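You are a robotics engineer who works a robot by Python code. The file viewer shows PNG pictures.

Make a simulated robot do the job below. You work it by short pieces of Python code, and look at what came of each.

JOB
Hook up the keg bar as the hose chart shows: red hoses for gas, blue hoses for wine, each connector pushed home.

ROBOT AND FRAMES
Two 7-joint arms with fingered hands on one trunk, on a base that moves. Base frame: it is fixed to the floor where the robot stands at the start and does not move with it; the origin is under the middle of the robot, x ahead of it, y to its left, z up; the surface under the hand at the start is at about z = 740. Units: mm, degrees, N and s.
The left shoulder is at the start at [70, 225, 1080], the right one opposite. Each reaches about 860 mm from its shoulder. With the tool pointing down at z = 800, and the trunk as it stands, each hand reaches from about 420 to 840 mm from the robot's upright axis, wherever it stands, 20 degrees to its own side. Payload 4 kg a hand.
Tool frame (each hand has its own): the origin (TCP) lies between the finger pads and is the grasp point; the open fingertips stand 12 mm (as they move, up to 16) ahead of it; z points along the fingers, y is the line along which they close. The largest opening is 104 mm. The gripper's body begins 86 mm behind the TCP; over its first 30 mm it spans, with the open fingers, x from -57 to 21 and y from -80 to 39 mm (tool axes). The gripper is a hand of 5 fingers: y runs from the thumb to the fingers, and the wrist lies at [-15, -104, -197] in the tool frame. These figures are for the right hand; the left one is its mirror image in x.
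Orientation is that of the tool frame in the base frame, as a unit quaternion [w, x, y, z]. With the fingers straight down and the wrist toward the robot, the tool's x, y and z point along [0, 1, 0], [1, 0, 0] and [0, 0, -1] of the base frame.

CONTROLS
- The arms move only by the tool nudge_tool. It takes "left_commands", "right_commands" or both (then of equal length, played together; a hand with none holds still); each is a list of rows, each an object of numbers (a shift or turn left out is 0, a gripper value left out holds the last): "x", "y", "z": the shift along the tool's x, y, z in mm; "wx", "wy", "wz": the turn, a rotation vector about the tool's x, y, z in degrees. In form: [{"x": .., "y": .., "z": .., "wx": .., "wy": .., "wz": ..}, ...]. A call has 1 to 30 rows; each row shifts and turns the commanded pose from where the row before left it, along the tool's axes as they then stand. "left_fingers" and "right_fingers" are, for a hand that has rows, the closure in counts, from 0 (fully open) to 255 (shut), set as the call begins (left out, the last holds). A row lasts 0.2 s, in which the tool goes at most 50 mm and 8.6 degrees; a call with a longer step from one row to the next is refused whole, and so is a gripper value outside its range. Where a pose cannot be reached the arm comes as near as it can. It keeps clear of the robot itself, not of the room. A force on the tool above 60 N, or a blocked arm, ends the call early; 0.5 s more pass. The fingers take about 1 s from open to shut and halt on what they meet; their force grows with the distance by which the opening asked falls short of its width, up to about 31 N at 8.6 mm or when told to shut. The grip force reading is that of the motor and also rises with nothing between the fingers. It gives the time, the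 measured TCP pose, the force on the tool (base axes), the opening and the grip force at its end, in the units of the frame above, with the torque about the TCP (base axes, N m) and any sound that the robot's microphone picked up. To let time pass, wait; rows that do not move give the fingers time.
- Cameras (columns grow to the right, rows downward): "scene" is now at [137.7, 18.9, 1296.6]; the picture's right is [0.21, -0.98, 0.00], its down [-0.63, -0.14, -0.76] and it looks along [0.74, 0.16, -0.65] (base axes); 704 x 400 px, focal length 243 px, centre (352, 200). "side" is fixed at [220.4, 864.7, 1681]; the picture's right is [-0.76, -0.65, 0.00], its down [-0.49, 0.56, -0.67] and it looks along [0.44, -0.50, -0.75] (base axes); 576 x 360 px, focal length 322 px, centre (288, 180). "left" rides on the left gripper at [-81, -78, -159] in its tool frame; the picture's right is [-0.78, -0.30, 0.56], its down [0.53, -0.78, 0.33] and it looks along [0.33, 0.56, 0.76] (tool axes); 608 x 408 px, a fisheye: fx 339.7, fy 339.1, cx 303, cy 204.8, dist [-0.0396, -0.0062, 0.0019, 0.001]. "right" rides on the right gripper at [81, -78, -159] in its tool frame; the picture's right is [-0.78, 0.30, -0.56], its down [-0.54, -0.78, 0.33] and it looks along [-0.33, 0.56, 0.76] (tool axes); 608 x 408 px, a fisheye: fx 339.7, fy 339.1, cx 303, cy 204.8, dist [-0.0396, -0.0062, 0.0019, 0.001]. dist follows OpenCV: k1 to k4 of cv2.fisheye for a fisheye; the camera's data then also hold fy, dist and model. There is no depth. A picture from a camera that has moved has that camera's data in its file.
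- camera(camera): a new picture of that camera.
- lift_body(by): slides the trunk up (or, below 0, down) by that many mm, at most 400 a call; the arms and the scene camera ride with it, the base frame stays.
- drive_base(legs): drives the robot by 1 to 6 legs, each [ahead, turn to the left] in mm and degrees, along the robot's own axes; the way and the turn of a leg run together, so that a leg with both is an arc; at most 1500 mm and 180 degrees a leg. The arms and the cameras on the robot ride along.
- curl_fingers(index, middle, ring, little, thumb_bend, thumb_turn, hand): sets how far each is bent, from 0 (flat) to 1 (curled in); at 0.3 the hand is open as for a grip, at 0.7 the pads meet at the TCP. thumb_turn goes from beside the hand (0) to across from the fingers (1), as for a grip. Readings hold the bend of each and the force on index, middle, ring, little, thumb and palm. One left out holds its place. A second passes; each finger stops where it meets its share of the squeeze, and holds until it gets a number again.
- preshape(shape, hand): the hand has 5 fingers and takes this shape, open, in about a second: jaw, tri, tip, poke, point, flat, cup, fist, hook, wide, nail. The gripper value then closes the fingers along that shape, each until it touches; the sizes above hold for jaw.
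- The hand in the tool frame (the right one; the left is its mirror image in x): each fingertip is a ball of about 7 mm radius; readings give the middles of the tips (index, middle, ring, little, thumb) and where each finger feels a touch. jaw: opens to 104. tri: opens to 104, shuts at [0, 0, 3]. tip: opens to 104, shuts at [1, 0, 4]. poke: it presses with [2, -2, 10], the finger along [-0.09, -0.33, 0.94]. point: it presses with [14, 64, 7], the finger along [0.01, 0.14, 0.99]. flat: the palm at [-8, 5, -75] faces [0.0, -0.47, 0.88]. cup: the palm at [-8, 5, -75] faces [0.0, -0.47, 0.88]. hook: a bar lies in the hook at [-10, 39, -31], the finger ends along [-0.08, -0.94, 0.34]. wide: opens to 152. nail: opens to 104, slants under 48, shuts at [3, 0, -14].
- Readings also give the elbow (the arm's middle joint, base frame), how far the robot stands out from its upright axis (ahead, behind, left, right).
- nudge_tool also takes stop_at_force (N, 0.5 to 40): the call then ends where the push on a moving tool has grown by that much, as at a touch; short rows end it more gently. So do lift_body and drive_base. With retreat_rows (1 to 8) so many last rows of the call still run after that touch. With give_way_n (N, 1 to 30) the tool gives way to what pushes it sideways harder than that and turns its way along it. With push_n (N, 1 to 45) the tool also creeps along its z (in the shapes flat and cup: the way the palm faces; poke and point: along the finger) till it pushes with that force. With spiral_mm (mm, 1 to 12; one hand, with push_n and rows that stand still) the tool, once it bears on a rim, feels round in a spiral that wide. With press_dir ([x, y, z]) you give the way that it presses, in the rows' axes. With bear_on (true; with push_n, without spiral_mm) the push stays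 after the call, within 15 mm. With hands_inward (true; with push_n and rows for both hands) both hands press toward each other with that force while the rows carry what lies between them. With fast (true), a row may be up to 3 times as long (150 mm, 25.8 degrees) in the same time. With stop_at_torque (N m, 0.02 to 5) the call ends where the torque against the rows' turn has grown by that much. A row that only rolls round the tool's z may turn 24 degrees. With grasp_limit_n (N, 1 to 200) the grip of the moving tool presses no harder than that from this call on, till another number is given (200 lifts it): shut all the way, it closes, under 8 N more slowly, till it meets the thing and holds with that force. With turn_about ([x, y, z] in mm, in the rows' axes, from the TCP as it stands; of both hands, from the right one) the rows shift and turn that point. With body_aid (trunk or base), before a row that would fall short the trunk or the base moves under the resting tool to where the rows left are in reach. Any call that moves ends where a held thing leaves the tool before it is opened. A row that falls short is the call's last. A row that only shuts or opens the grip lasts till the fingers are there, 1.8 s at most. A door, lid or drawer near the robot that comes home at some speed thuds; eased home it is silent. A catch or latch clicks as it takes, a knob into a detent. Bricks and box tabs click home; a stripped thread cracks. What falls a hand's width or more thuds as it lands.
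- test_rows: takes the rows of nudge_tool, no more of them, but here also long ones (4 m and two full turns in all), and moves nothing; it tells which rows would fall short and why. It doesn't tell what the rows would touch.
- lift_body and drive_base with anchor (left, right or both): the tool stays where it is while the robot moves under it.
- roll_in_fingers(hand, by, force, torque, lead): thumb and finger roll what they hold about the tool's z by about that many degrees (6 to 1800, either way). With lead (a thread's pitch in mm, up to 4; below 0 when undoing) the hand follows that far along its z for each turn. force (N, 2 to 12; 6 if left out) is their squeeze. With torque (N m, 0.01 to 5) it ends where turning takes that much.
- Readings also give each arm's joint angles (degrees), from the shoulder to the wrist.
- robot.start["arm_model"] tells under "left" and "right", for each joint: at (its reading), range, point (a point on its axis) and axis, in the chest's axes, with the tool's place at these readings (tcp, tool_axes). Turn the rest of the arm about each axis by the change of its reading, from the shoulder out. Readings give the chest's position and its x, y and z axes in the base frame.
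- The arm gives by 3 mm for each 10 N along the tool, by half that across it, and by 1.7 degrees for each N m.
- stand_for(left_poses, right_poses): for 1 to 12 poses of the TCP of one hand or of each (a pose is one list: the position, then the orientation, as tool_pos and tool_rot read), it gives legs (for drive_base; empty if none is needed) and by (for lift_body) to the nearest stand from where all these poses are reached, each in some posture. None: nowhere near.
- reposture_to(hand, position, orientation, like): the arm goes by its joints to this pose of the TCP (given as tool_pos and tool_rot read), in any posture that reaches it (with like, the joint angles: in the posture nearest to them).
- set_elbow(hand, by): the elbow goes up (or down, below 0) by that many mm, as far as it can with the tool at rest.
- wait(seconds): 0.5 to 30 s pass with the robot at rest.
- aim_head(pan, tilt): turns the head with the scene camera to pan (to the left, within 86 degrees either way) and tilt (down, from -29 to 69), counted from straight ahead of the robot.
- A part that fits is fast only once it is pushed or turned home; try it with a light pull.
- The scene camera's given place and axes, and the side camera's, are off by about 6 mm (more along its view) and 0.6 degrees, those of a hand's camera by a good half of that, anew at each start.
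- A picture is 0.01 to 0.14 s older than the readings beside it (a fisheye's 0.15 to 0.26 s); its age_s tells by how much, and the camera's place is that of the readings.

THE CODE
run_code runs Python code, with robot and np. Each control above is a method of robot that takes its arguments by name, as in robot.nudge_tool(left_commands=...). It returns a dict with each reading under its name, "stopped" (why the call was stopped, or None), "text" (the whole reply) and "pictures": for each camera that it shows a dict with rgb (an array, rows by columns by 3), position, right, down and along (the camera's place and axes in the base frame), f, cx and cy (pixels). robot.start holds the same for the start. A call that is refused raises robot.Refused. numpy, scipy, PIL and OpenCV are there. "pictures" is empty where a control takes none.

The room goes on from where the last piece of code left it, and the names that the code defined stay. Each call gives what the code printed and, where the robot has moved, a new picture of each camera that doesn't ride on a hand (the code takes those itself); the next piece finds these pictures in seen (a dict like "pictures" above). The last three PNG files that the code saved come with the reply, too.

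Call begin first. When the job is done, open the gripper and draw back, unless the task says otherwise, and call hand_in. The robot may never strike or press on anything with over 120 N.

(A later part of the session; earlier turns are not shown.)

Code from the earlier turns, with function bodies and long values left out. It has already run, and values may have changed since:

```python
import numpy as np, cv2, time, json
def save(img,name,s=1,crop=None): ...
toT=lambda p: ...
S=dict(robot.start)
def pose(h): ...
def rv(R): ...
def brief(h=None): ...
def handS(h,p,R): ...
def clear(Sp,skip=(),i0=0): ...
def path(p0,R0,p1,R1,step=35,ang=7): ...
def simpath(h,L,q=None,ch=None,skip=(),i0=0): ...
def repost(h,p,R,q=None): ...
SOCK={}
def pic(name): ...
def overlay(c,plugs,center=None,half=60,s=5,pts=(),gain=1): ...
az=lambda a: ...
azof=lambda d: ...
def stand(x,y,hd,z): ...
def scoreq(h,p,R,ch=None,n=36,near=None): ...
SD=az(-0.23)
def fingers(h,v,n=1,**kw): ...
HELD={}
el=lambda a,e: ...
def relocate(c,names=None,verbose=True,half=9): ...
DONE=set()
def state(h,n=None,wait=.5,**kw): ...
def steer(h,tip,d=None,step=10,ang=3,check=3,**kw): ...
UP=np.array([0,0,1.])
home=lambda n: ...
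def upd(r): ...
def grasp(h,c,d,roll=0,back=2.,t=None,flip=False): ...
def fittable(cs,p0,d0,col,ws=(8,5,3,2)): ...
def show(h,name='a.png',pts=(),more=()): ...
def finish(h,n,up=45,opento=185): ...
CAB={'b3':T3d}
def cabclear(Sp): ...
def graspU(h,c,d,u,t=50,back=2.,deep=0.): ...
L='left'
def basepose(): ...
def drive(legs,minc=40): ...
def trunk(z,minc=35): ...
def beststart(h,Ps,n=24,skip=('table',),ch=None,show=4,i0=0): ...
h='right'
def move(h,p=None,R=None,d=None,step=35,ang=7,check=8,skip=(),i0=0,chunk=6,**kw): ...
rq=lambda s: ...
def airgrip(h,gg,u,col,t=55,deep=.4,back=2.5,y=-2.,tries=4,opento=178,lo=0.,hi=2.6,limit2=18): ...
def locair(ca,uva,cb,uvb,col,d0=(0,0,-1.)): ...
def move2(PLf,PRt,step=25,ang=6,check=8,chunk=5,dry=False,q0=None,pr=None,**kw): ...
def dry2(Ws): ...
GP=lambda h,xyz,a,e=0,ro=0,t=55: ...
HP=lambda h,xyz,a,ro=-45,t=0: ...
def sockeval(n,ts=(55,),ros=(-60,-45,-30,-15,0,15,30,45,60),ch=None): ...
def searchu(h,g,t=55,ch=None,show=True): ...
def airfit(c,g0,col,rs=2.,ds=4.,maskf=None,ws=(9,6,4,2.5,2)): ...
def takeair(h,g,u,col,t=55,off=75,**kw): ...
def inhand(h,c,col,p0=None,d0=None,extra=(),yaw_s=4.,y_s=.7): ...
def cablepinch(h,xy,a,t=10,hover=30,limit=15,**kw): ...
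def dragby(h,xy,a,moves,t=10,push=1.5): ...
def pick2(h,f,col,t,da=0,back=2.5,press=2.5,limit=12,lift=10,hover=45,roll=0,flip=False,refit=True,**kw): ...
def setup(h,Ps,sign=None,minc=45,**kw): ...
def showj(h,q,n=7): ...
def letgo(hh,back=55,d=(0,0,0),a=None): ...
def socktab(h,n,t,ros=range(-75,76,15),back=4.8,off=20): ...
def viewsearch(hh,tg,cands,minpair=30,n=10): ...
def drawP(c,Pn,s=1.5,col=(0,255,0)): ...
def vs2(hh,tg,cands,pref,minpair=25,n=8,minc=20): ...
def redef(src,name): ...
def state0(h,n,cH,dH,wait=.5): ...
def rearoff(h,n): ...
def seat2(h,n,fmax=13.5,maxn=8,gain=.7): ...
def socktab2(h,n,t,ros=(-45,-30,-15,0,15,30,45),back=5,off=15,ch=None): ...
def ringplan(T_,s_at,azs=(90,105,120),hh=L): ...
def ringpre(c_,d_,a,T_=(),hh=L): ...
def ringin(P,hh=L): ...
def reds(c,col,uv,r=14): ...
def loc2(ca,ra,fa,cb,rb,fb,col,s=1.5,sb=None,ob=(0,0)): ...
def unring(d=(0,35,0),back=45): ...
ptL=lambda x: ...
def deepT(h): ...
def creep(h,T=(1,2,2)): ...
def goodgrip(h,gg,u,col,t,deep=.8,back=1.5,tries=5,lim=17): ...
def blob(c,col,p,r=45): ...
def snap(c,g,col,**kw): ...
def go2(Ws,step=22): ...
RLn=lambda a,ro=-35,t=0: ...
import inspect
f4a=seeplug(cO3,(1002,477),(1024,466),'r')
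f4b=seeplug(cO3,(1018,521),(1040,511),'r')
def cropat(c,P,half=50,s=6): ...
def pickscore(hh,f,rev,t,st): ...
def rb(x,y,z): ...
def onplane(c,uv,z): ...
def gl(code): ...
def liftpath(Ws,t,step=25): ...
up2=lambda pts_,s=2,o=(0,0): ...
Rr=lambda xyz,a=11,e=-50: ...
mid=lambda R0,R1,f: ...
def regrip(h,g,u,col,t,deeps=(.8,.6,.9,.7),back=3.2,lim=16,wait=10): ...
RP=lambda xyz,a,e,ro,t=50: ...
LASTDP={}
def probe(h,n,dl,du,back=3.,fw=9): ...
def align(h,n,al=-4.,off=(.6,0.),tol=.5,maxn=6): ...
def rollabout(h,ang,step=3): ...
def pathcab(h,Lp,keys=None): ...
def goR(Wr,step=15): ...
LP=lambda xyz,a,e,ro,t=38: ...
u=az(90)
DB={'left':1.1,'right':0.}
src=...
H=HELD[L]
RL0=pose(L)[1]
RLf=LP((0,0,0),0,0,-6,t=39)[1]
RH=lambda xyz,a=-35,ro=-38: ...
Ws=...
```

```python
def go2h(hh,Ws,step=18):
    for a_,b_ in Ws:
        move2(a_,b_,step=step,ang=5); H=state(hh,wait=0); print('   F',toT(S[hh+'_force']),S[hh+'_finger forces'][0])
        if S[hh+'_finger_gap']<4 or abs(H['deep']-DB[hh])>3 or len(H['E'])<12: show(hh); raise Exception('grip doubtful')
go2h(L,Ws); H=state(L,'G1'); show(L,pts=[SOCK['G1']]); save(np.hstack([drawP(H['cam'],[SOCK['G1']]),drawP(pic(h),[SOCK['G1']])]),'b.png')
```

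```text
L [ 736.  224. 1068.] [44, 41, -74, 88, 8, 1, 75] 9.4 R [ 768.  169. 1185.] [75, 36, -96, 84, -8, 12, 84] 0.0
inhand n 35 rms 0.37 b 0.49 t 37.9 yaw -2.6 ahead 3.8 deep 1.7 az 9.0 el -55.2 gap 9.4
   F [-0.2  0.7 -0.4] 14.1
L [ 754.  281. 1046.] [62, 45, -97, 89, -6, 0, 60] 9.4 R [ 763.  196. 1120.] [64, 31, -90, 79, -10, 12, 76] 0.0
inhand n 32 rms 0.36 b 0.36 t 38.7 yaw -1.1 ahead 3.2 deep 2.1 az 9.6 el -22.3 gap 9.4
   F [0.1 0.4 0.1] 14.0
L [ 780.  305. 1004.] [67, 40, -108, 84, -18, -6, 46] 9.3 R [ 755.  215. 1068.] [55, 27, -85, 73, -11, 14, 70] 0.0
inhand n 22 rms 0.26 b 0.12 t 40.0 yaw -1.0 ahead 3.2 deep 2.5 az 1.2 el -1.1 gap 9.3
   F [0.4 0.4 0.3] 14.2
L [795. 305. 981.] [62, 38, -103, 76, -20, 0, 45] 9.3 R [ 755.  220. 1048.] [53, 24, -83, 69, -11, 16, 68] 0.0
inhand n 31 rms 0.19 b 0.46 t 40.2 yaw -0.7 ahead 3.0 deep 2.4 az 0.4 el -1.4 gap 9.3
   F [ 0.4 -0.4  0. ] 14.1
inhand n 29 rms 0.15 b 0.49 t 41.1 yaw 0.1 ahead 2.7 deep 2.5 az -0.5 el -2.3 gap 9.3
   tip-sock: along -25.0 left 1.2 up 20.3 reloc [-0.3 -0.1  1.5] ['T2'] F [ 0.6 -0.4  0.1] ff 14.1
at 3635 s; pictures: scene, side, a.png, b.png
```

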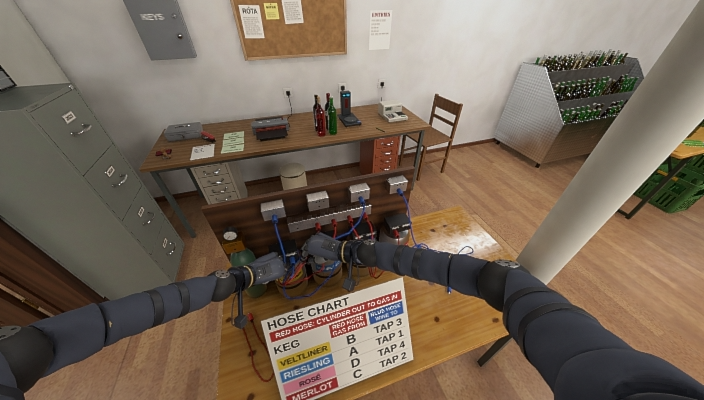

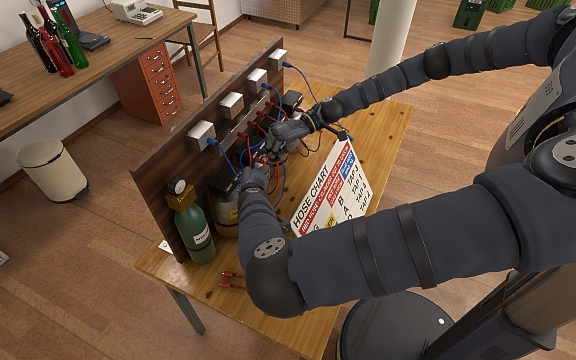

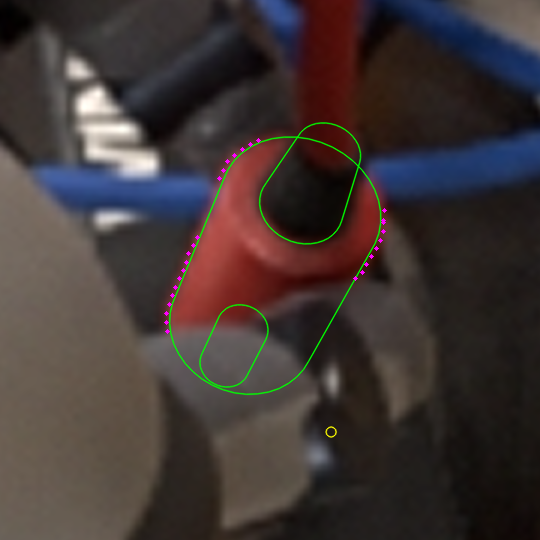

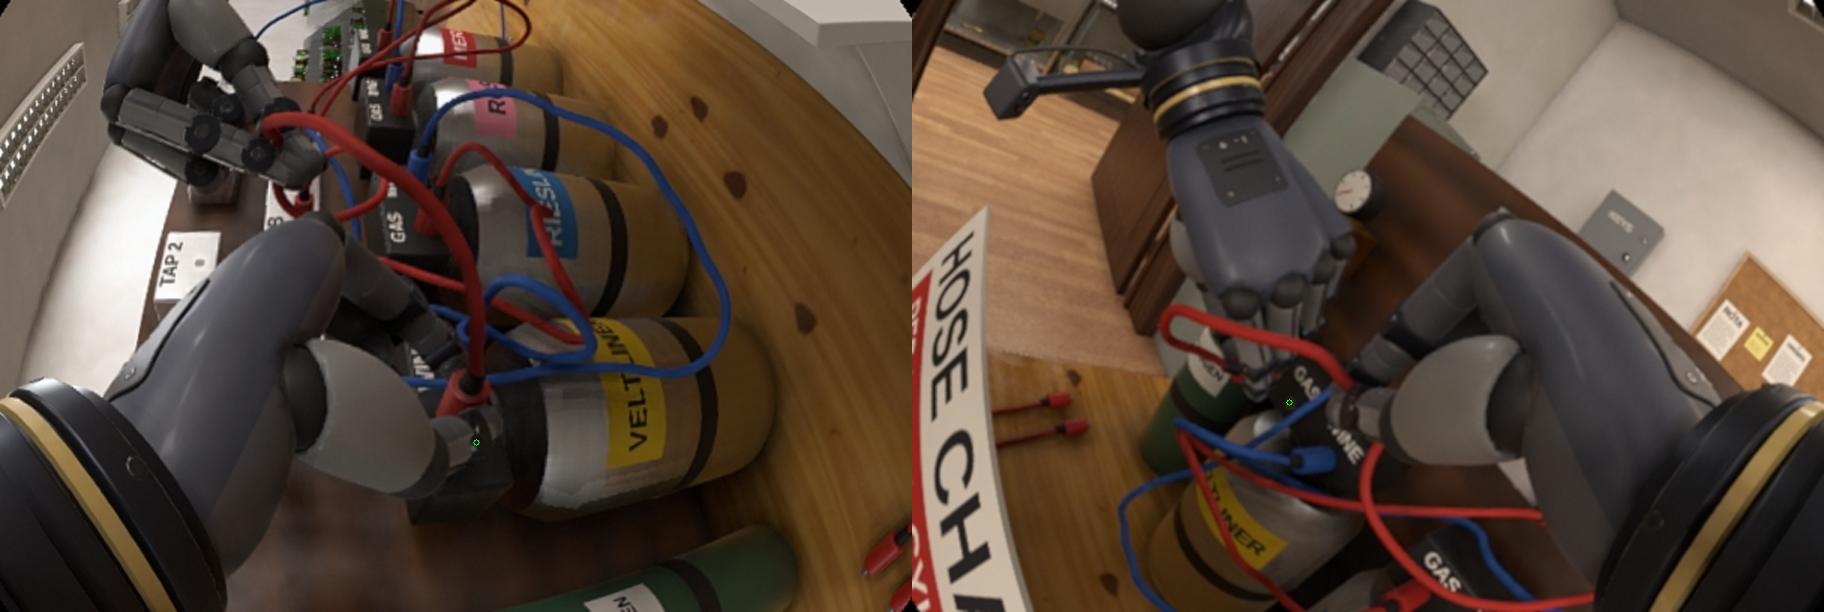

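```python
steer(L,SOCK['G1']-22*SD+UP*36,el(-.23,0),check=3); H=state(L,'G1'); c=relocate(pic(L),names=['G1']); c_=relocate(pic(L),names=['G1','T2','IN']); show(L,pts=[SOCK['G1']])
cr=relocate(pic(h),names=['G1']); save(np.hstack([overlay(c,[],half=60,s=5,pts=[SOCK['G1']],gain=2) if False else cropat(c,SOCK['G1']),cropat(cr,SOCK['G1'])]),'b.png')
```

```text
inhand n 34 rms 0.34 b 0.30 t 40.5 yaw 0.7 ahead 2.1 deep 3.1 az -0.6 el 0.8 gap 9.3
   tip-sock: along -22.5 left 0.5 up 37.1 reloc [ 0.2 -0.6  1.1] ['G1'] F [-0.8  0.  -0.1] ff 14.2
reloc left ['G1'] [ 0.1 -0.5  0.9] [-0. -0. -0.] rms 0.02
reloc left ['G1'] [ 0.2 -0.6  1.1] [-0. -1. -0.] rms 0.02
reloc right ['G1'] [-0.1  0.2  0.1] [0. 0. 0.] rms 0.01
291 240 [ 631.  392. 1056.]
202 218 [ 598.  132. 1128.]
at 3639 s; pictures: scene, side, a.png, b.png
```

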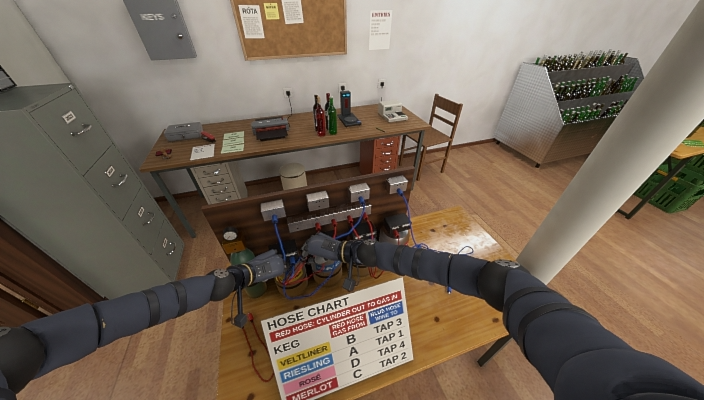

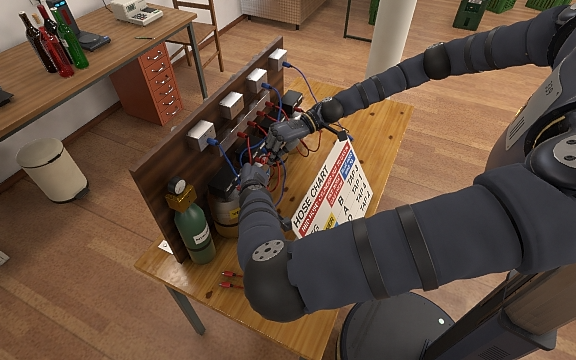

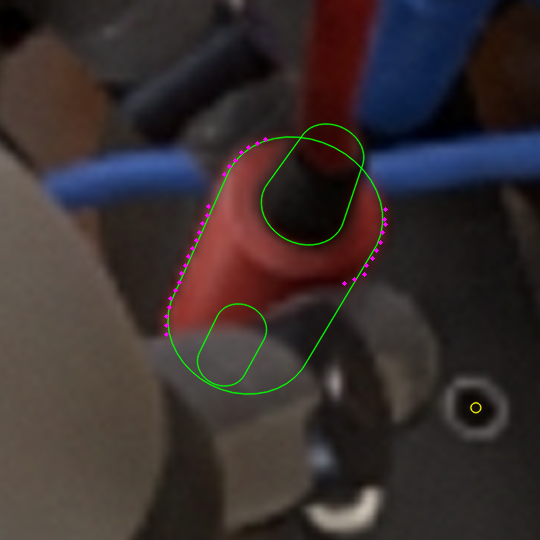

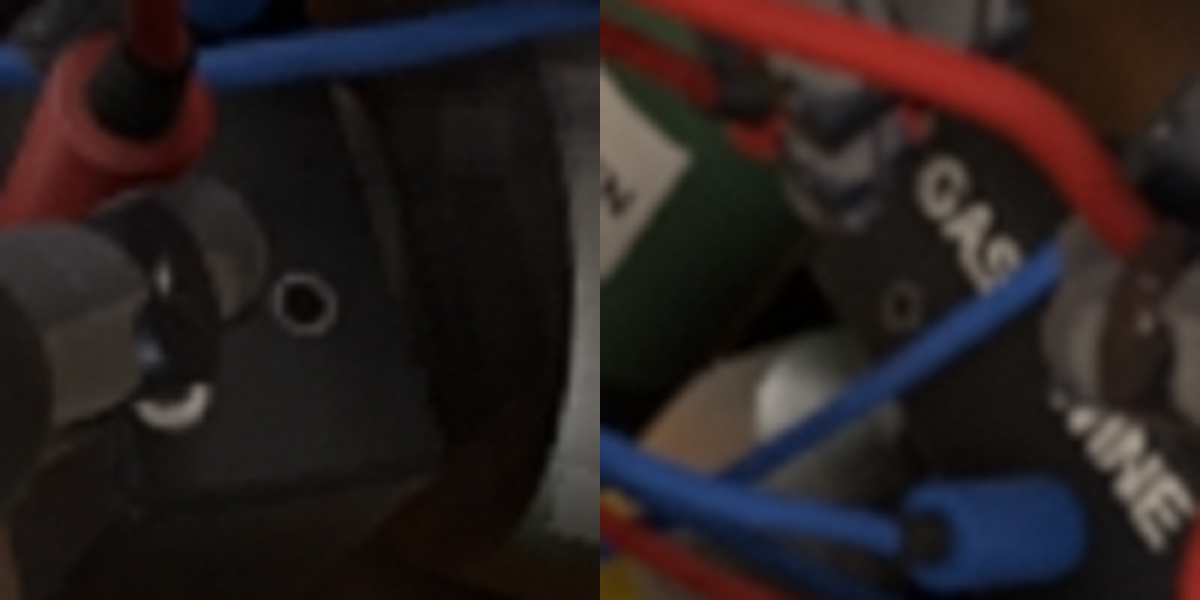

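```python
LASTDP[L]=np.array([.2,-.6,1.1,0,0,0]); H=state(L,'G1',wait=0)
steer(L,SOCK['G1']-14*SD+UP*1,el(-.23,.5),check=3); H=state(L,'G1'); show(L,pts=[SOCK['G1']])
tp,R=H['cam']['tool']; print(clear(handS(L,tp+SD*((SOCK['G1']-H['tip'])@SD+9),R),i0=2)); save(np.hstack([drawP(H['cam'],[SOCK['G1']]),drawP(pic(h),[SOCK['G1']])]),'b.png')
```

```text
inhand n 33 rms 0.21 b 0.41 t 39.5 yaw -1.5 ahead 2.6 deep 3.2 az 1.7 el 1.6 gap 9.3
   tip-sock: along -22.0 left 1.5 up 37.5 reloc [ 0.2 -0.6  1.1] ['G1'] F [-0.8  0.  -0.1] ff 14.2
inhand n 38 rms 0.36 b 0.26 t 41.3 yaw -0.7 ahead 2.0 deep 3.4 az -1.1 el -1.2 gap 9.0
   tip-sock: along -14.3 left 1.0 up -0.7 reloc [ 0.5 -0.3  1.2] ['T2'] F [ 0.1 -0.5  0. ] ff 14.0
(8.4, 'plugs', 2)
at 3642 s; pictures: scene, side, a.png, b.png
```

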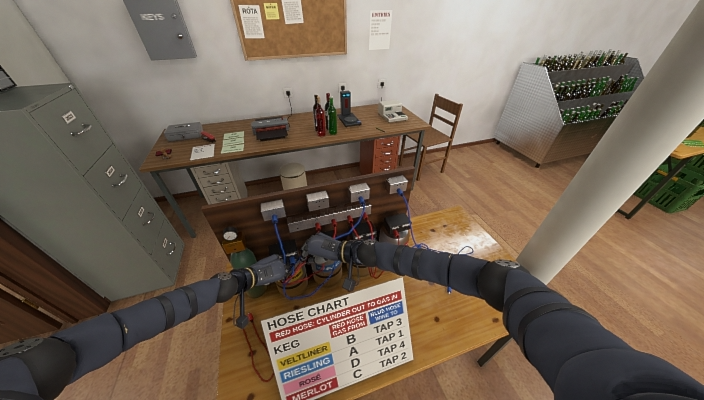

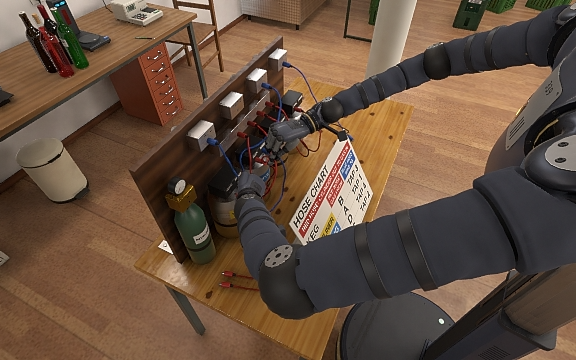

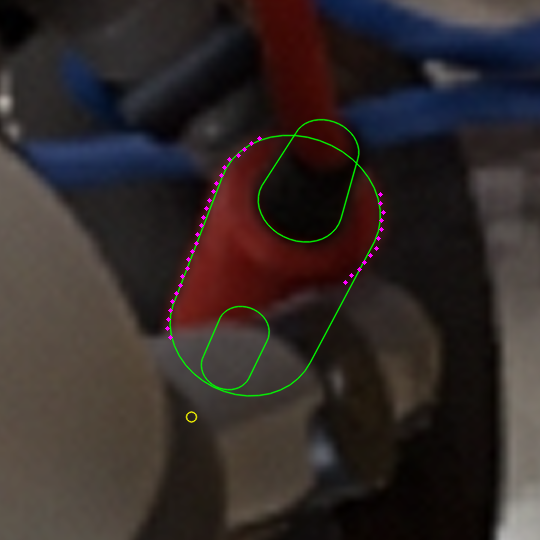

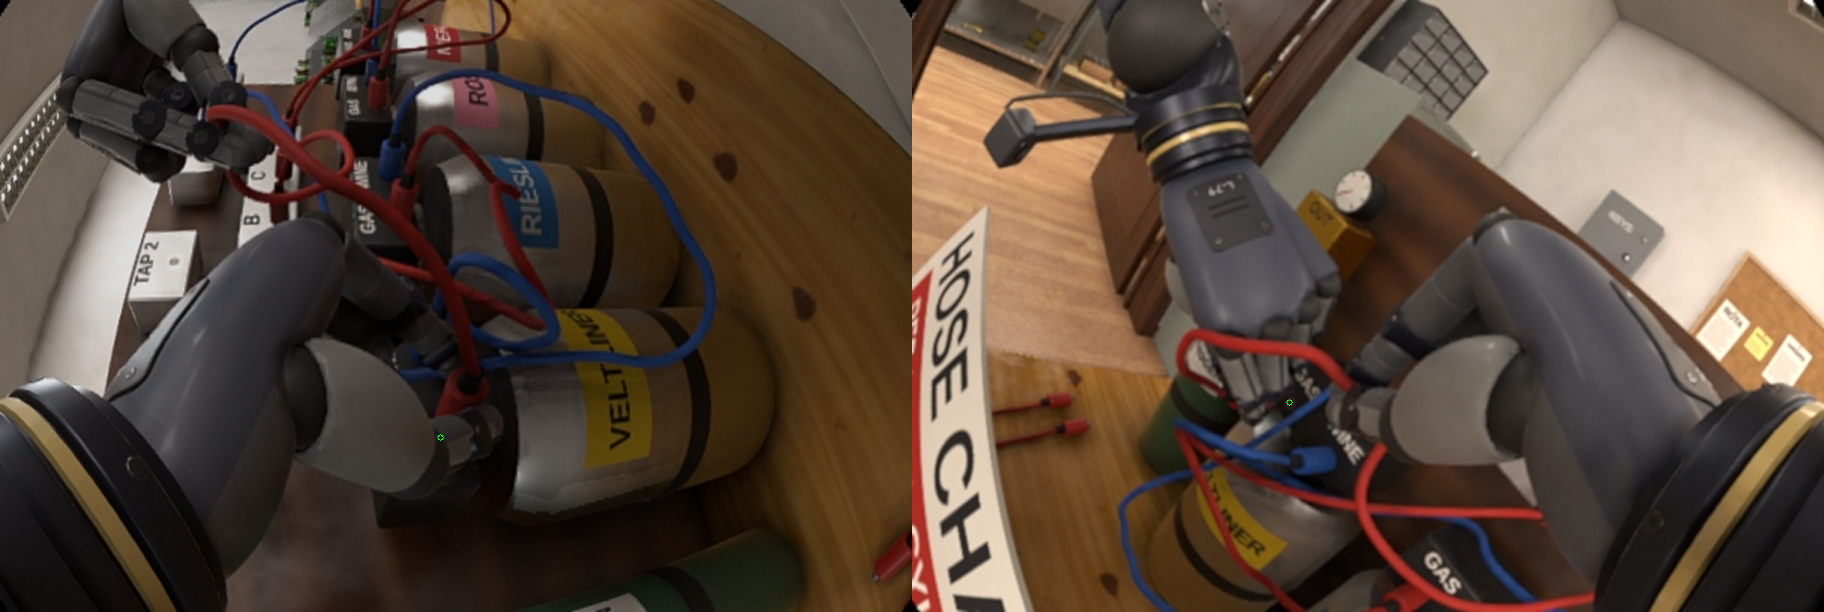

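```python
p_,R_=pose(h); move(h,p_+[3,3,-18],R_,step=10,stop_at_force=3); H=state(L,'G1')
print(align(L,'G1',al=-5,off=(-.3,-.2))); d=probe(L,'G1',0,0,back=0,fw=12); show(L,pts=[SOCK['G1']])
```

```text
inhand n 37 rms 0.41 b 0.34 t 42.8 yaw 0.6 ahead 0.7 deep 4.2 az -2.5 el -2.6 gap 9.1
   tip-sock: along -15.6 left 1.0 up -0.2 reloc [ 0.4 -0.3  1.4] ['T2'] F [-0.4 -0.1 -0.1] ff 13.7
inhand n 36 rms 0.35 b 0.20 t 43.1 yaw 1.0 ahead 0.5 deep 4.5 az -2.9 el -2.9 gap 9.1
   tip-sock: along -7.3 left -1.1 up -0.9 reloc [ 0.1 -1.   0.4] ['T2'] F [-0.  -0.5  0.2] ff 13.6
inhand n 38 rms 0.43 b 0.16 t 43.3 yaw 1.3 ahead 0.3 deep 4.7 az -3.3 el -3.1 gap 9.1
   tip-sock: along -5.0 left -1.0 up 0.2 reloc [ 0.4 -0.4  1.1] ['T2'] F [0.3 0.8 0. ] ff 13.6
inhand n 38 rms 0.40 b 0.13 t 43.1 yaw 1.5 ahead 0.3 deep 4.7 az -3.4 el -2.9 gap 9.1
   tip-sock: along -5.9 left 0.2 up 0.3 reloc [ 0.6 -0.3  0.8] ['T2'] F [1.  0.2 0. ] ff 13.6
inhand n 37 rms 0.41 b 0.15 t 43.9 yaw 2.3 ahead -0.1 deep 4.7 az -4.3 el -3.5 gap 9.1
   tip-sock: along -6.2 left -0.4 up -0.3 reloc [ 0.3 -0.7  0.4] ['T2'] F [0.4 0.4 0. ] ff 13.6
True
inhand n 36 rms 0.30 b 0.23 t 43.8 yaw 2.3 ahead 0.1 deep 4.8 az -4.3 el -3.4 gap 9.1
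   tip-sock: along -6.1 left -0.3 up -0.2 reloc [ 0.3 -0.7  0.4] ['T2'] F [0.3 0.2 1.1] ff 13.6
inhand n 33 rms 0.28 b 0.31 t 45.1 yaw 1.4 ahead 1.2 deep 4.0 az -3.7 el -4.8 gap 9.1
   tip-sock: along 2.6 left -1.5 up -1.2 reloc [-0.3 -1.2  0.7] ['T2'] F [-0.4 -0.4 -0.2] ff 14.5
probe depth 2.6 stopped in row 11  [824.5 304.3 959.6]
at 3656 s; pictures: scene, side, a.png
```

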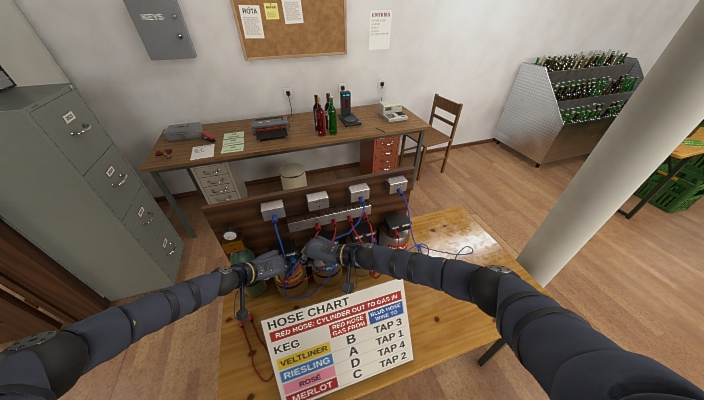

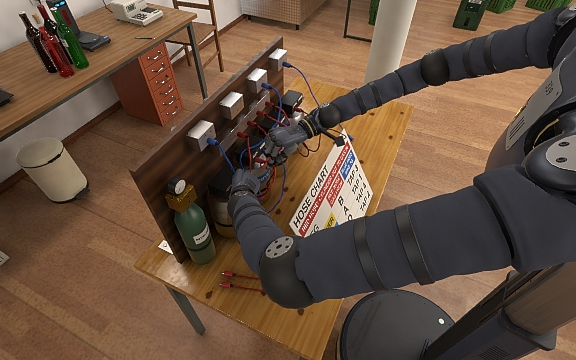

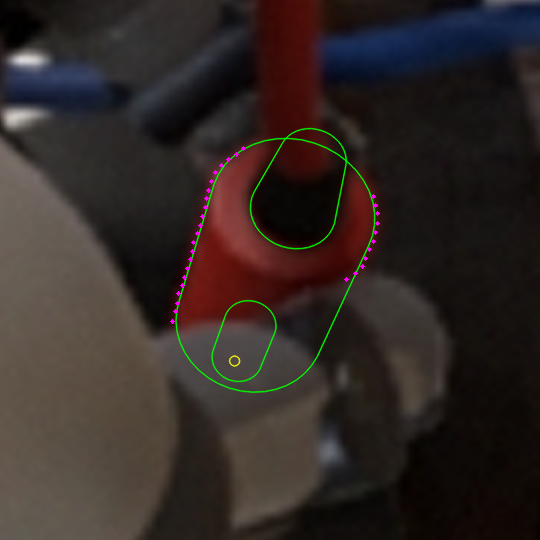

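```python
src=inspect.getsource(seat2).replace("H['deep']>3.5","H['deep']>3.5+DB[h]*1.7"); redef(src,'seat2')
ok=seat2(L,'G1',lo=-.8,uo=-.5,maxn=7); print(ok); show(L,pts=[SOCK['G1']])
```

```text
rear left 1.3 up 2.2 depth 2.8 fw 3.5
inhand n 36 rms 0.24 b 0.47 t 40.7 yaw -1.2 ahead 1.9 deep 4.2 az -0.6 el -0.8 gap 9.1
   tip-sock: along 4.6 left -1.2 up -1.0 reloc [-0.  -0.9  1. ] ['T2'] F [-6.1  0.2 -0.7] ff 14.6
   rear left -0.2 up -0.0 depth 4.6 fw 3.5
inhand n 38 rms 0.34 b 0.39 t 40.6 yaw -0.8 ahead 1.2 deep 4.0 az -1.1 el -0.7 gap 9.1
   tip-sock: along 5.2 left -2.0 up -2.0 reloc [ 0.3 -0.4  1.5] ['T2'] F [-8.2 -0.1  0.2] ff 14.9
   rear left -0.6 up -1.1 depth 5.2 fw 2.8
inhand n 38 rms 0.24 b 0.40 t 41.8 yaw -0.3 ahead 0.8 deep 3.9 az -1.7 el -1.8 gap 9.3
   tip-sock: along 5.9 left -2.8 up -2.1 reloc [ 0.5 -0.2  1.6] ['T2'] F [-9.2 -1.2 -0.2] ff 15.2
   rear left -1.1 up -0.5 depth 5.9 fw 2.6
inhand n 39 rms 0.26 b 0.34 t 39.5 yaw -4.0 ahead 1.0 deep 4.8 az 2.1 el -0.2 gap 9.3
   tip-sock: along 6.8 left -1.6 up -1.0 reloc [-0.3 -0.8  1.8] ['T2'] F [-11.2  -2.1   1.1] ff 16.0
   rear left -2.2 up -0.4 depth 6.8 fw 2.0
  >> 3661.7 ['heard: snap']
inhand n 36 rms 0.36 b 0.43 t 41.6 yaw -1.7 ahead 0.7 deep 5.0 az -0.5 el -2.0 gap 9.3
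   tip-sock: along 9.8 left -1.0 up -1.5 reloc [ 0.  -0.7  1.2] ['T2'] F [-9.6 -2.3 -0.9] ff 16.7
True
at 3662 s; pictures: scene, side, a.png
```

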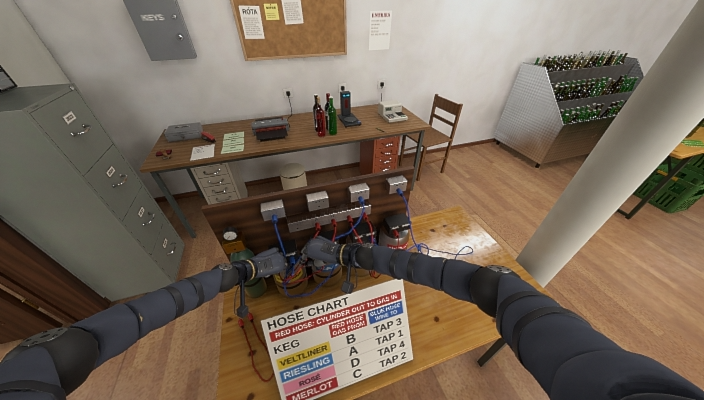

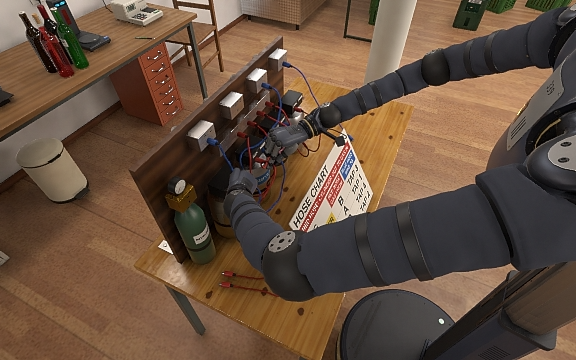

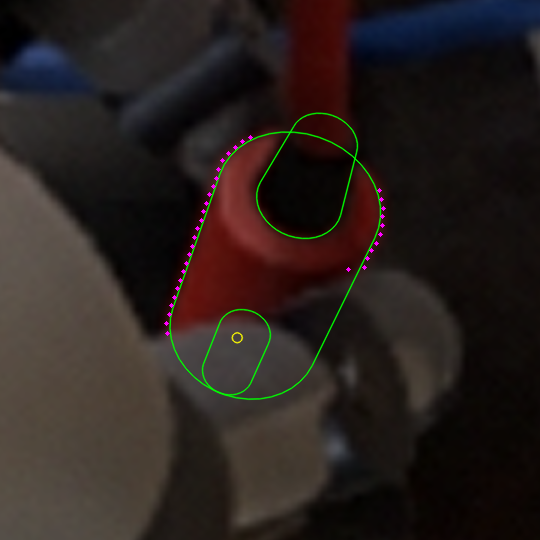

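```python
finish(L,'G1',up=42,opento=205); print(len(DONE),DONE,pose(L)[0]); save(np.hstack([drawP(pic(L),[]),drawP(pic(h),[])]),'b.png')
```

```text
inhand n 34 rms 0.28 b 0.37 t 44.2 yaw 0.9 ahead 0.6 deep 4.7 az -2.8 el -3.9 gap 8.8
   tip-sock: along 8.9 left -1.0 up -1.2 reloc [ 0.2 -0.7  1.1] ['T2'] F [2.8 0.2 0.2] ff 14.1
pull test [ 2.1 -0.3 -0.6] 8.9
14 {'G1', 'G3', 'T1', 'T4', 'G4', 'W2', 'C', 'T3', 'G2', 'B', 'W1', 'W3', 'D', 'A'} [ 806.   302.3 1000.6]
at 3672 s; pictures: scene, side, b.png
```

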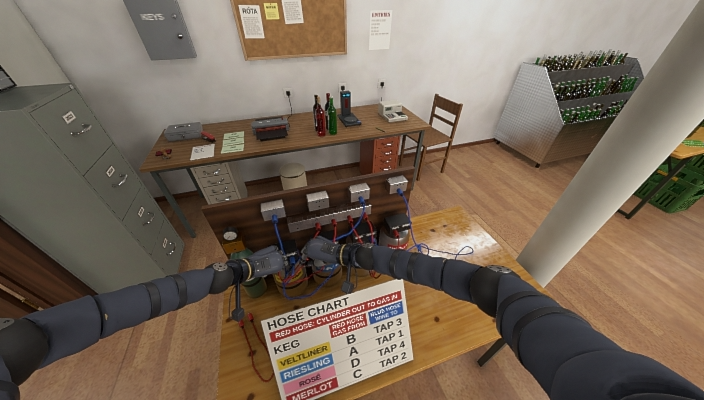

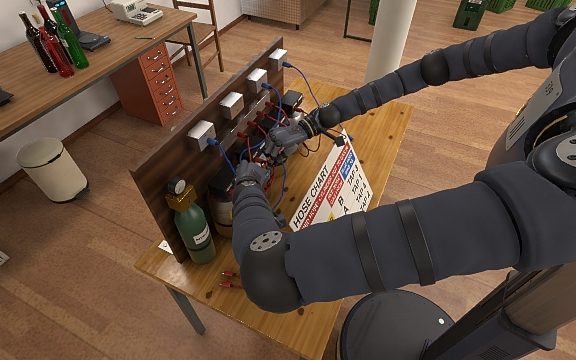

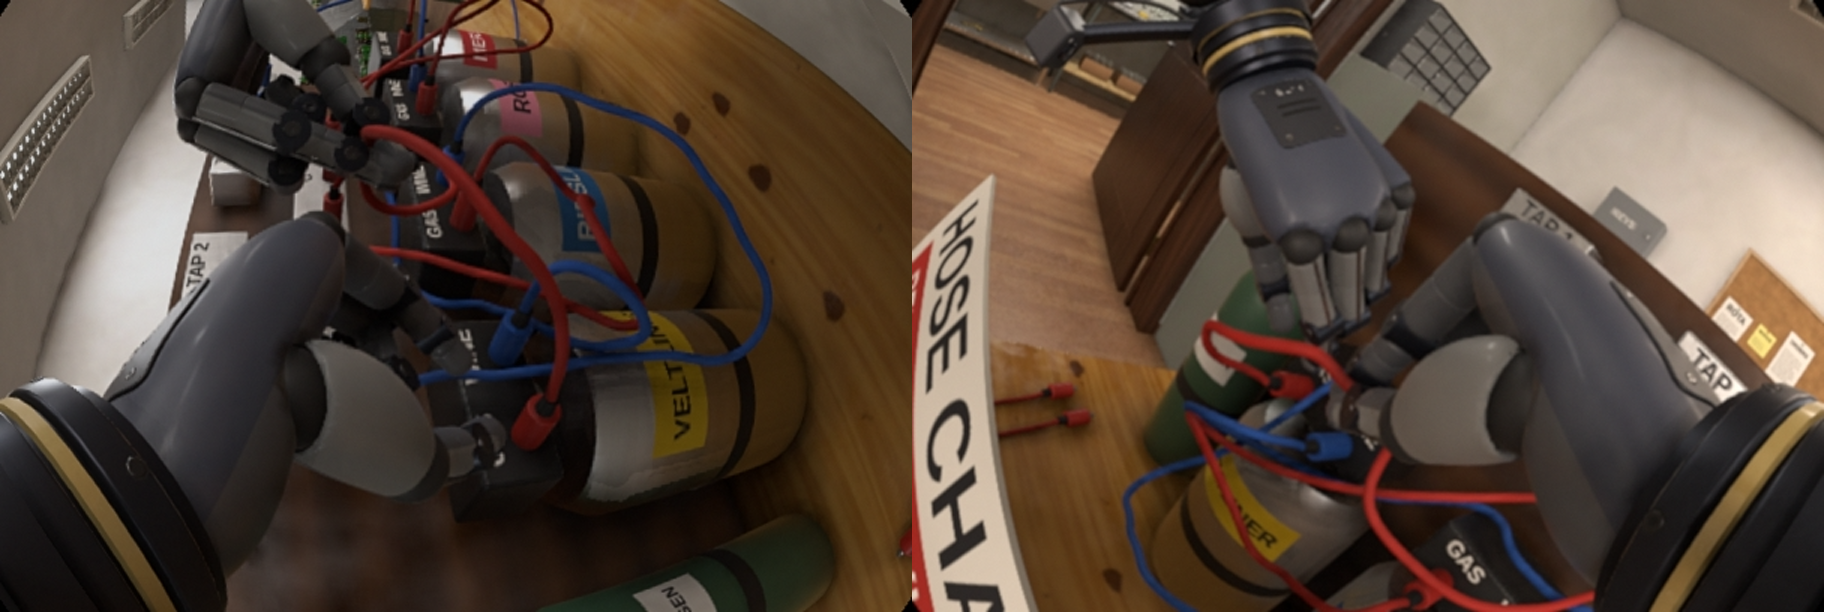

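```python
p_,R_=pose(L); r=move(L,p_+[-25,25,60],R_,step=15,stop_at_force=3,check=None); print(r['stopped'])
p_,R_=pose(L); r=move(L,p_+[-30,90,60],R_,step=25); print(r['stopped'])
p_,R_=pose(h); r=move(h,p_+[-8,-5,-8],R_,step=10,stop_at_force=3); fingers(h,110,4); upd(robot.wait(seconds=.7))
p_,R_=pose(h); r=move(h,p_-R_[:,2]*50+[0,0,5],R_,step=15,stop_at_force=2.5,check=None); print(r['stopped'],toT(S[h+'_force'])); upd(robot.wait(seconds=1))
save(np.hstack([drawP(pic(L),[]),drawP(pic(h),[])]),'b.png')
```

```text
None
None
None [0.4 0.7 0.2]
at 3684 s; pictures: scene, side, b.png
```

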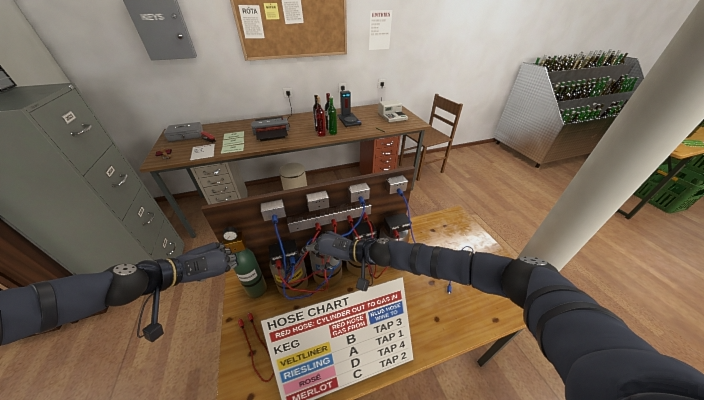

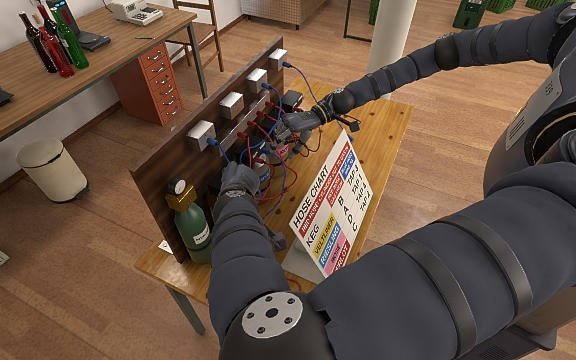

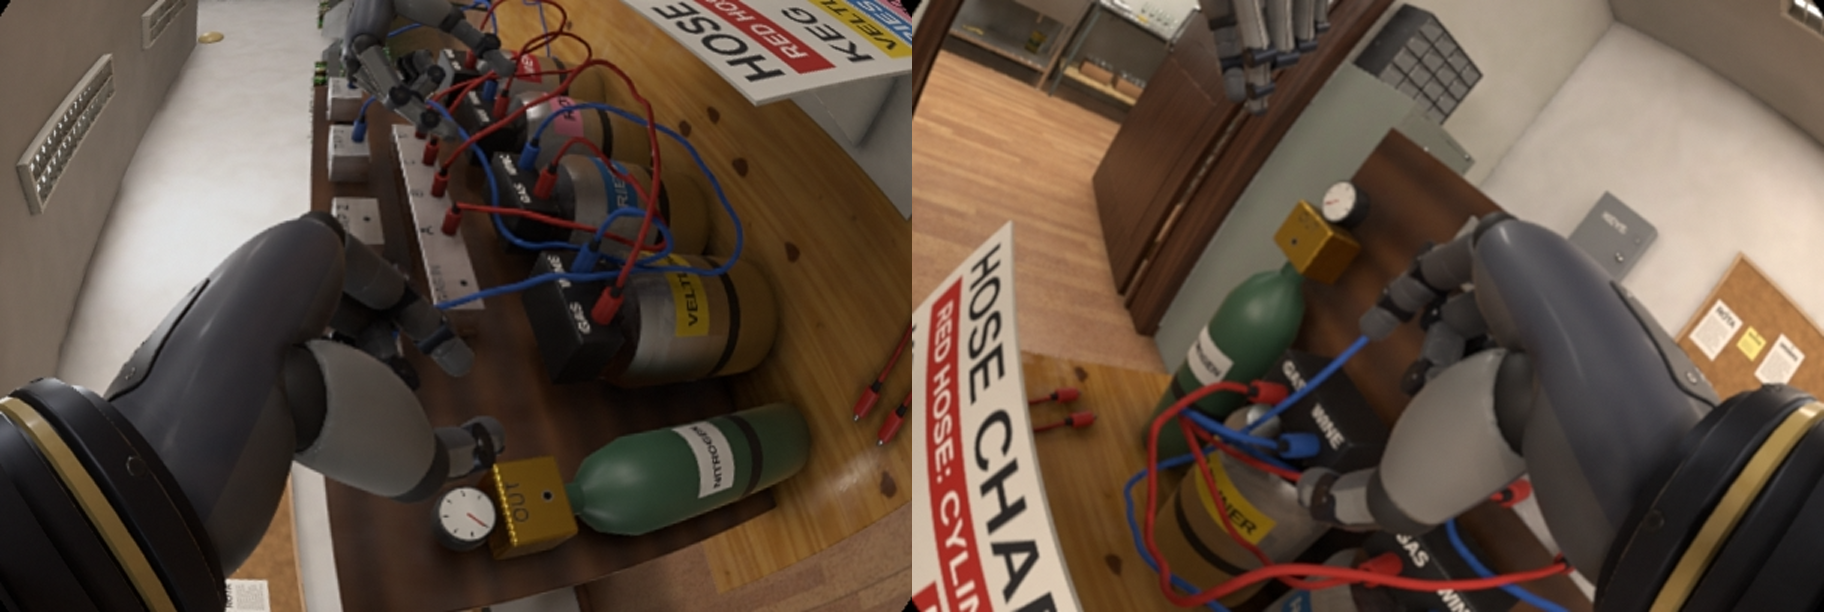

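```python
p_,R_=pose(h); move(h,p_+[-30,-60,110],R_,step=30)
PRp=graspU(h,(660,120,1290),(0,0,-1.),az(-100),t=0,back=0,deep=15); print(simpath(h,path(*pose(h),*PRp))); move(h,*PRp); brief(h)
cl=pic(L); f4a=fittable([cl],f4a[0],f4a[1],'r',(10,7,4,2.5,2)); f4b=fittable([cl],f4b[0],f4b[1],'r',(10,7,4,2.5,2)); print(f4a[:3],f4b[:3])
LPk=lambda xyz,e,a=19,ro=0,t=30:grasp(L,xyz,el(a,e),ro,t=t,back=0)
Pl=[LPk(f4b[0],0),LPk((735,480,860),25),LPk((690,470,1000),50),LPk((665,460,1150),62)]
for hd in (-8,5,18):
  for z in (1280,1340,1400):
    ch=stand(153,257,hd,z); print(hd,z,[round(scoreq(L,*P,ch=ch,n=14)[0]) for P in Pl], 'top',round(scoreq(L,*LPk((670,440,1340),62),ch=stand(153,257,hd,1445),n=14)[0]),'ringR',[round(scoreq(h,*graspU(h,(670,440,1140),(0,0,-1.),az(a),t=0,deep=15,back=0),ch=stand(153,257,hd,1445),n=14)[0]) for a in (-80,-100)])
```

```text
{'ok': True, 'clear': (169.0, 'chart', 1), 'self': 210, 'pair': 227, 'margin': 29, 'q': array([ 36.3,  53. , -55.3, 114.7,  38.6,  -1.7, 109.9])}
right p [ 663.1  130.9 1288.7] F [-0.9 -1.  -0.3] gap 59.5 ff [0.0, 0.0, 0.0, 0.0, 0.2, 0.0] q [36, 53, -56, 115, 40, -1, 109] el [ 289. -244. 1277.]
(array([793. , 451.1, 747.9]), array([1. , 0.3, 0. ]), 0.16511388369842214) (array([781.3, 484.7, 747.9]), array([1. , 0.3, 0. ]), 0.16788174237695772)
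-8 1280 [45, 39, 16, -99] top -99 ringR [26, 25]
-8 1340 [45, 45, 26, 5] top -99 ringR [26, 25]
-8 1400 [26, 45, 37, 14] top -99 ringR [26, 25]
5 1280 [45, 45, 24, 6] top 5 ringR [42, 39]
5 1340 [33, 45, 33, 12] top 5 ringR [42, 39]
5 1400 [-99, 45, 44, 21] top 5 ringR [42, 39]
18 1280 [29, 45, 33, 16] top 15 ringR [45, 45]
18 1340 [-99, 45, 42, 21] top 15 ringR [45, 45]
18 1400 [-99, 42, 45, 29] top 15 ringR [45, 45]
at 3689 s; pictures: scene, side
```

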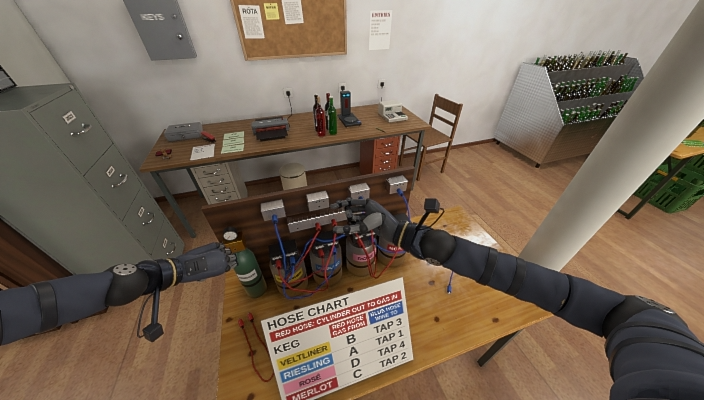

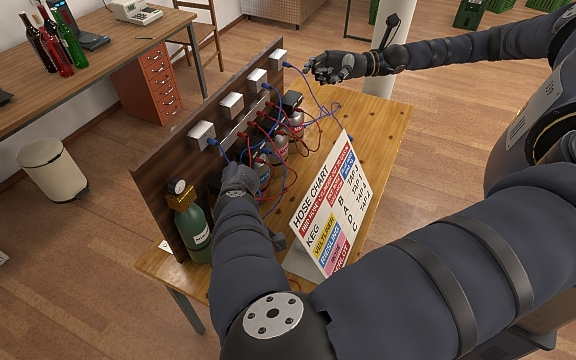

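```python
Pl=[LPk(f4b[0],0),LPk((760,478,860),25,10),LPk((750,470,1000),48,-5),LPk((750,460,1150),60,-20)]
for hd in (5,12):
  for z in (1310,1345):
    ch=stand(153,257,hd,z); c2_=stand(153,257,hd,1445); print(hd,z,[round(scoreq(L,*P,ch=ch,n=14)[0]) for P in Pl], 'top',[round(scoreq(L,*LPk((750,450,1330),60,a),ch=c2_,n=14)[0]) for a in (-10,-25,-40)],'ringR',[round(scoreq(h,*graspU(h,(750,450,1130),(0,0,-1.),az(a),t=0,deep=15,back=0),ch=c2_,n=14)[0]) for a in (-80,-100,-115)])
```

```text
5 1310 [45, 45, 45, 44] top [33, 45, 45] ringR [32, 33, 28]
5 1345 [31, 45, 45, 45] top [33, 45, 45] ringR [32, 33, 28]
12 1310 [32, 45, 45, 45] top [39, 45, 45] ringR [43, 42, 37]
12 1345 [-99, 45, 45, 45] top [39, 45, 45] ringR [43, 42, 37]
at 3689 s; pictures: none, as the robot has not moved
```

```python
p_,R_=pose(L); move(L,p_+[-20,20,130],R_); p_,R_=pose(h); move(h,p_+[0,-30,60],R_)
drive([(0,9-basepose()[2])]); trunk(1310); brief(L); brief(h)
Pp=LPk(f4b[0],0,azof(f4b[1])); Ps=[LPk((740,520,1000),0,15),(Pp[0]+[0,0,45],Pp[1]),Pp]+Pl[1:]
Lp=[]; pr=pose(L)
for P in Ps: Lp+=path(*pr,*P,40,8); pr=P
print(simpath(L,Lp,skip=('table',))); out=beststart(L,Ps)
```

```text
off [-2.5  3.1  2.4] 0.0
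sweep (216.1, 'cyl', 0, 'left') to 153 257 9
base [ 151.5  256.9    8.9 1440.2] None
chest 1311.0 None
left p [ 655.1  598.9 1122. ] F [ 0.1 -0.   0.8] gap 19.2 ff [0.0, 0.0, 0.0, 0.1, 0.0, 0.0] q [132, 68, -148, 114, -52, 13, 95] el [ 247.  806. 1385.]
right p [ 684.8  255.7 1221.6] F [0.6 0.9 0.5] gap 59.5 ff [0.1, 0.1, 0.1, 0.0, 0.0, 0.1] q [49, 62, -61, 118, 50, -1, 110] el [ 437. -215. 1206.]
{'ok': True, 'clear': (56.1, 'cyl', 7), 'self': 132, 'pair': 175, 'margin': 2, 'q': array([  89.5,   53. , -115.6,   96.7, -135.6,  -32.9,  127.1])}
55.0 [ 72.  49. -88.  92.  86. -34. -55.] (56.0, 'cyl', 7) mg 38 self 121 [  83.   55. -106.   97.   35.   30.  -46.] ((120.8, 'cyl', 7), 217, 255)
54.9 [ 57.  47. -66.  92.  78. -45. -57.] (56.0, 'cyl', 7) mg 38 self 111 [  85.   54. -109.   97.   39.   31.  -49.] ((112.8, 'cyl', 2), 205, 245)
54.8 [  45.   41.  -47.   92. -110.   55.  119.] (56.0, 'cyl', 7) mg 37 self 98 [ 33.  41. -32.  97. -57.  39.  22.] ((119.6, 'cyl', 7), 185, 195)
48.7 [  37.   33.  -31.   92. -117.   66.  114.] (56.0, 'cyl', 7) mg 33 self 84 [ 29.  35. -24.  97. -66.  44.  27.] ((114.6, 'cyl', 0), 156, 152)
at 3696 s; pictures: scene, side
```

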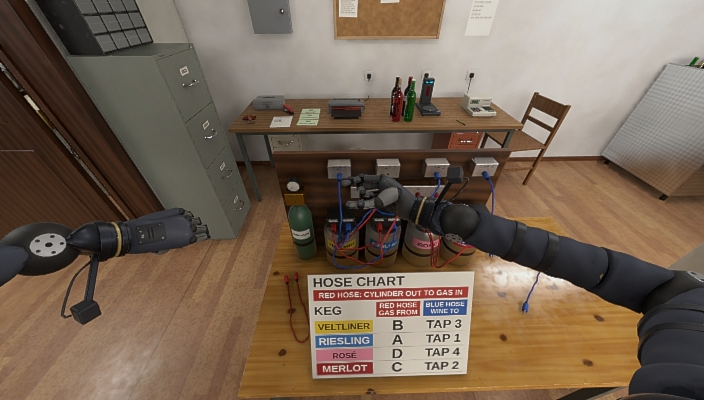

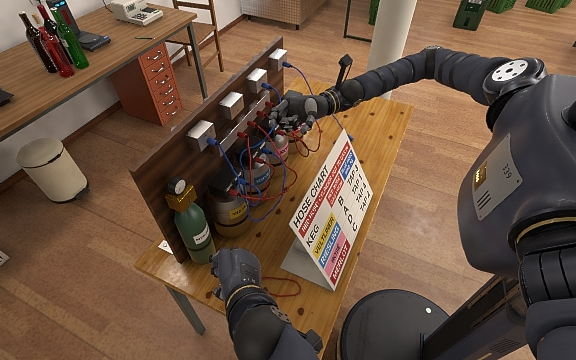

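```python
repost(L,*Ps[0],out[0][1]); brief(L); LASTDP.clear()
pick2(L,f4b[:2],'r',38,back=1,limit=17,press=1.)
o=creep(L,(.7,1.5,2))
```

```text
left p [ 737.2  519.6 1002.6] F [0.7 0.4 1. ] gap 19.2 ff [0.0, 0.1, 0.0, 0.0, 0.0, 0.0] q [75, 49, -92, 92, 88, -32, -55] el [ 371.  756. 1253.]
seen [780.5 484.8 747.9] 17.5 0.16 65 shift [-0.8  0.   0. ]
touch at [779.4 485.  751.7] want [777.5 483.8 750.7] [0.1, 0.1, 0.0, 0.1, 0.1, 0.0]
pressed [ 0.2 -0.4  0.2] [0.1, 0.0, 0.0, 0.1, 0.0, 0.0]
closed [779.7 484.9 752.7] [-0.1 -0.6  2.1] 10.4 [15.2, 0.1, 0.0, 0.0, 15.0, 0.0] [748.9 750.2]
left t 3712.4 gap 10.3 [14.1, 0.0, 0.1, 0.0, 14.6, 0.0] tips [[-1.0, 10.8, 4.1], [8.1, -2.3, -59.4], [0.3, -13.2, 3.4]] touch [[-1.6, 7.1, 5.4], None, None, None, [-1.5, -8.1, 4.1]]
inhand n 44 rms 0.25 b 0.20 t 38.5 yaw 2.0 ahead 0.3 deep -2.7 az 15.5 el -0.4 gap 10.3
   creep [(-3.04, np.float64(-2.8), np.float64(0.4), 10.3, 14.0, 44), (-3.0, np.float64(-2.8), np.float64(0.2), 10.3, 14.2, 44), (-3.09, np.float64(-2.9), np.float64(0.5), 10.3, 14.2, 44)]
at 3717 s; pictures: scene, side, pick_left.png
```

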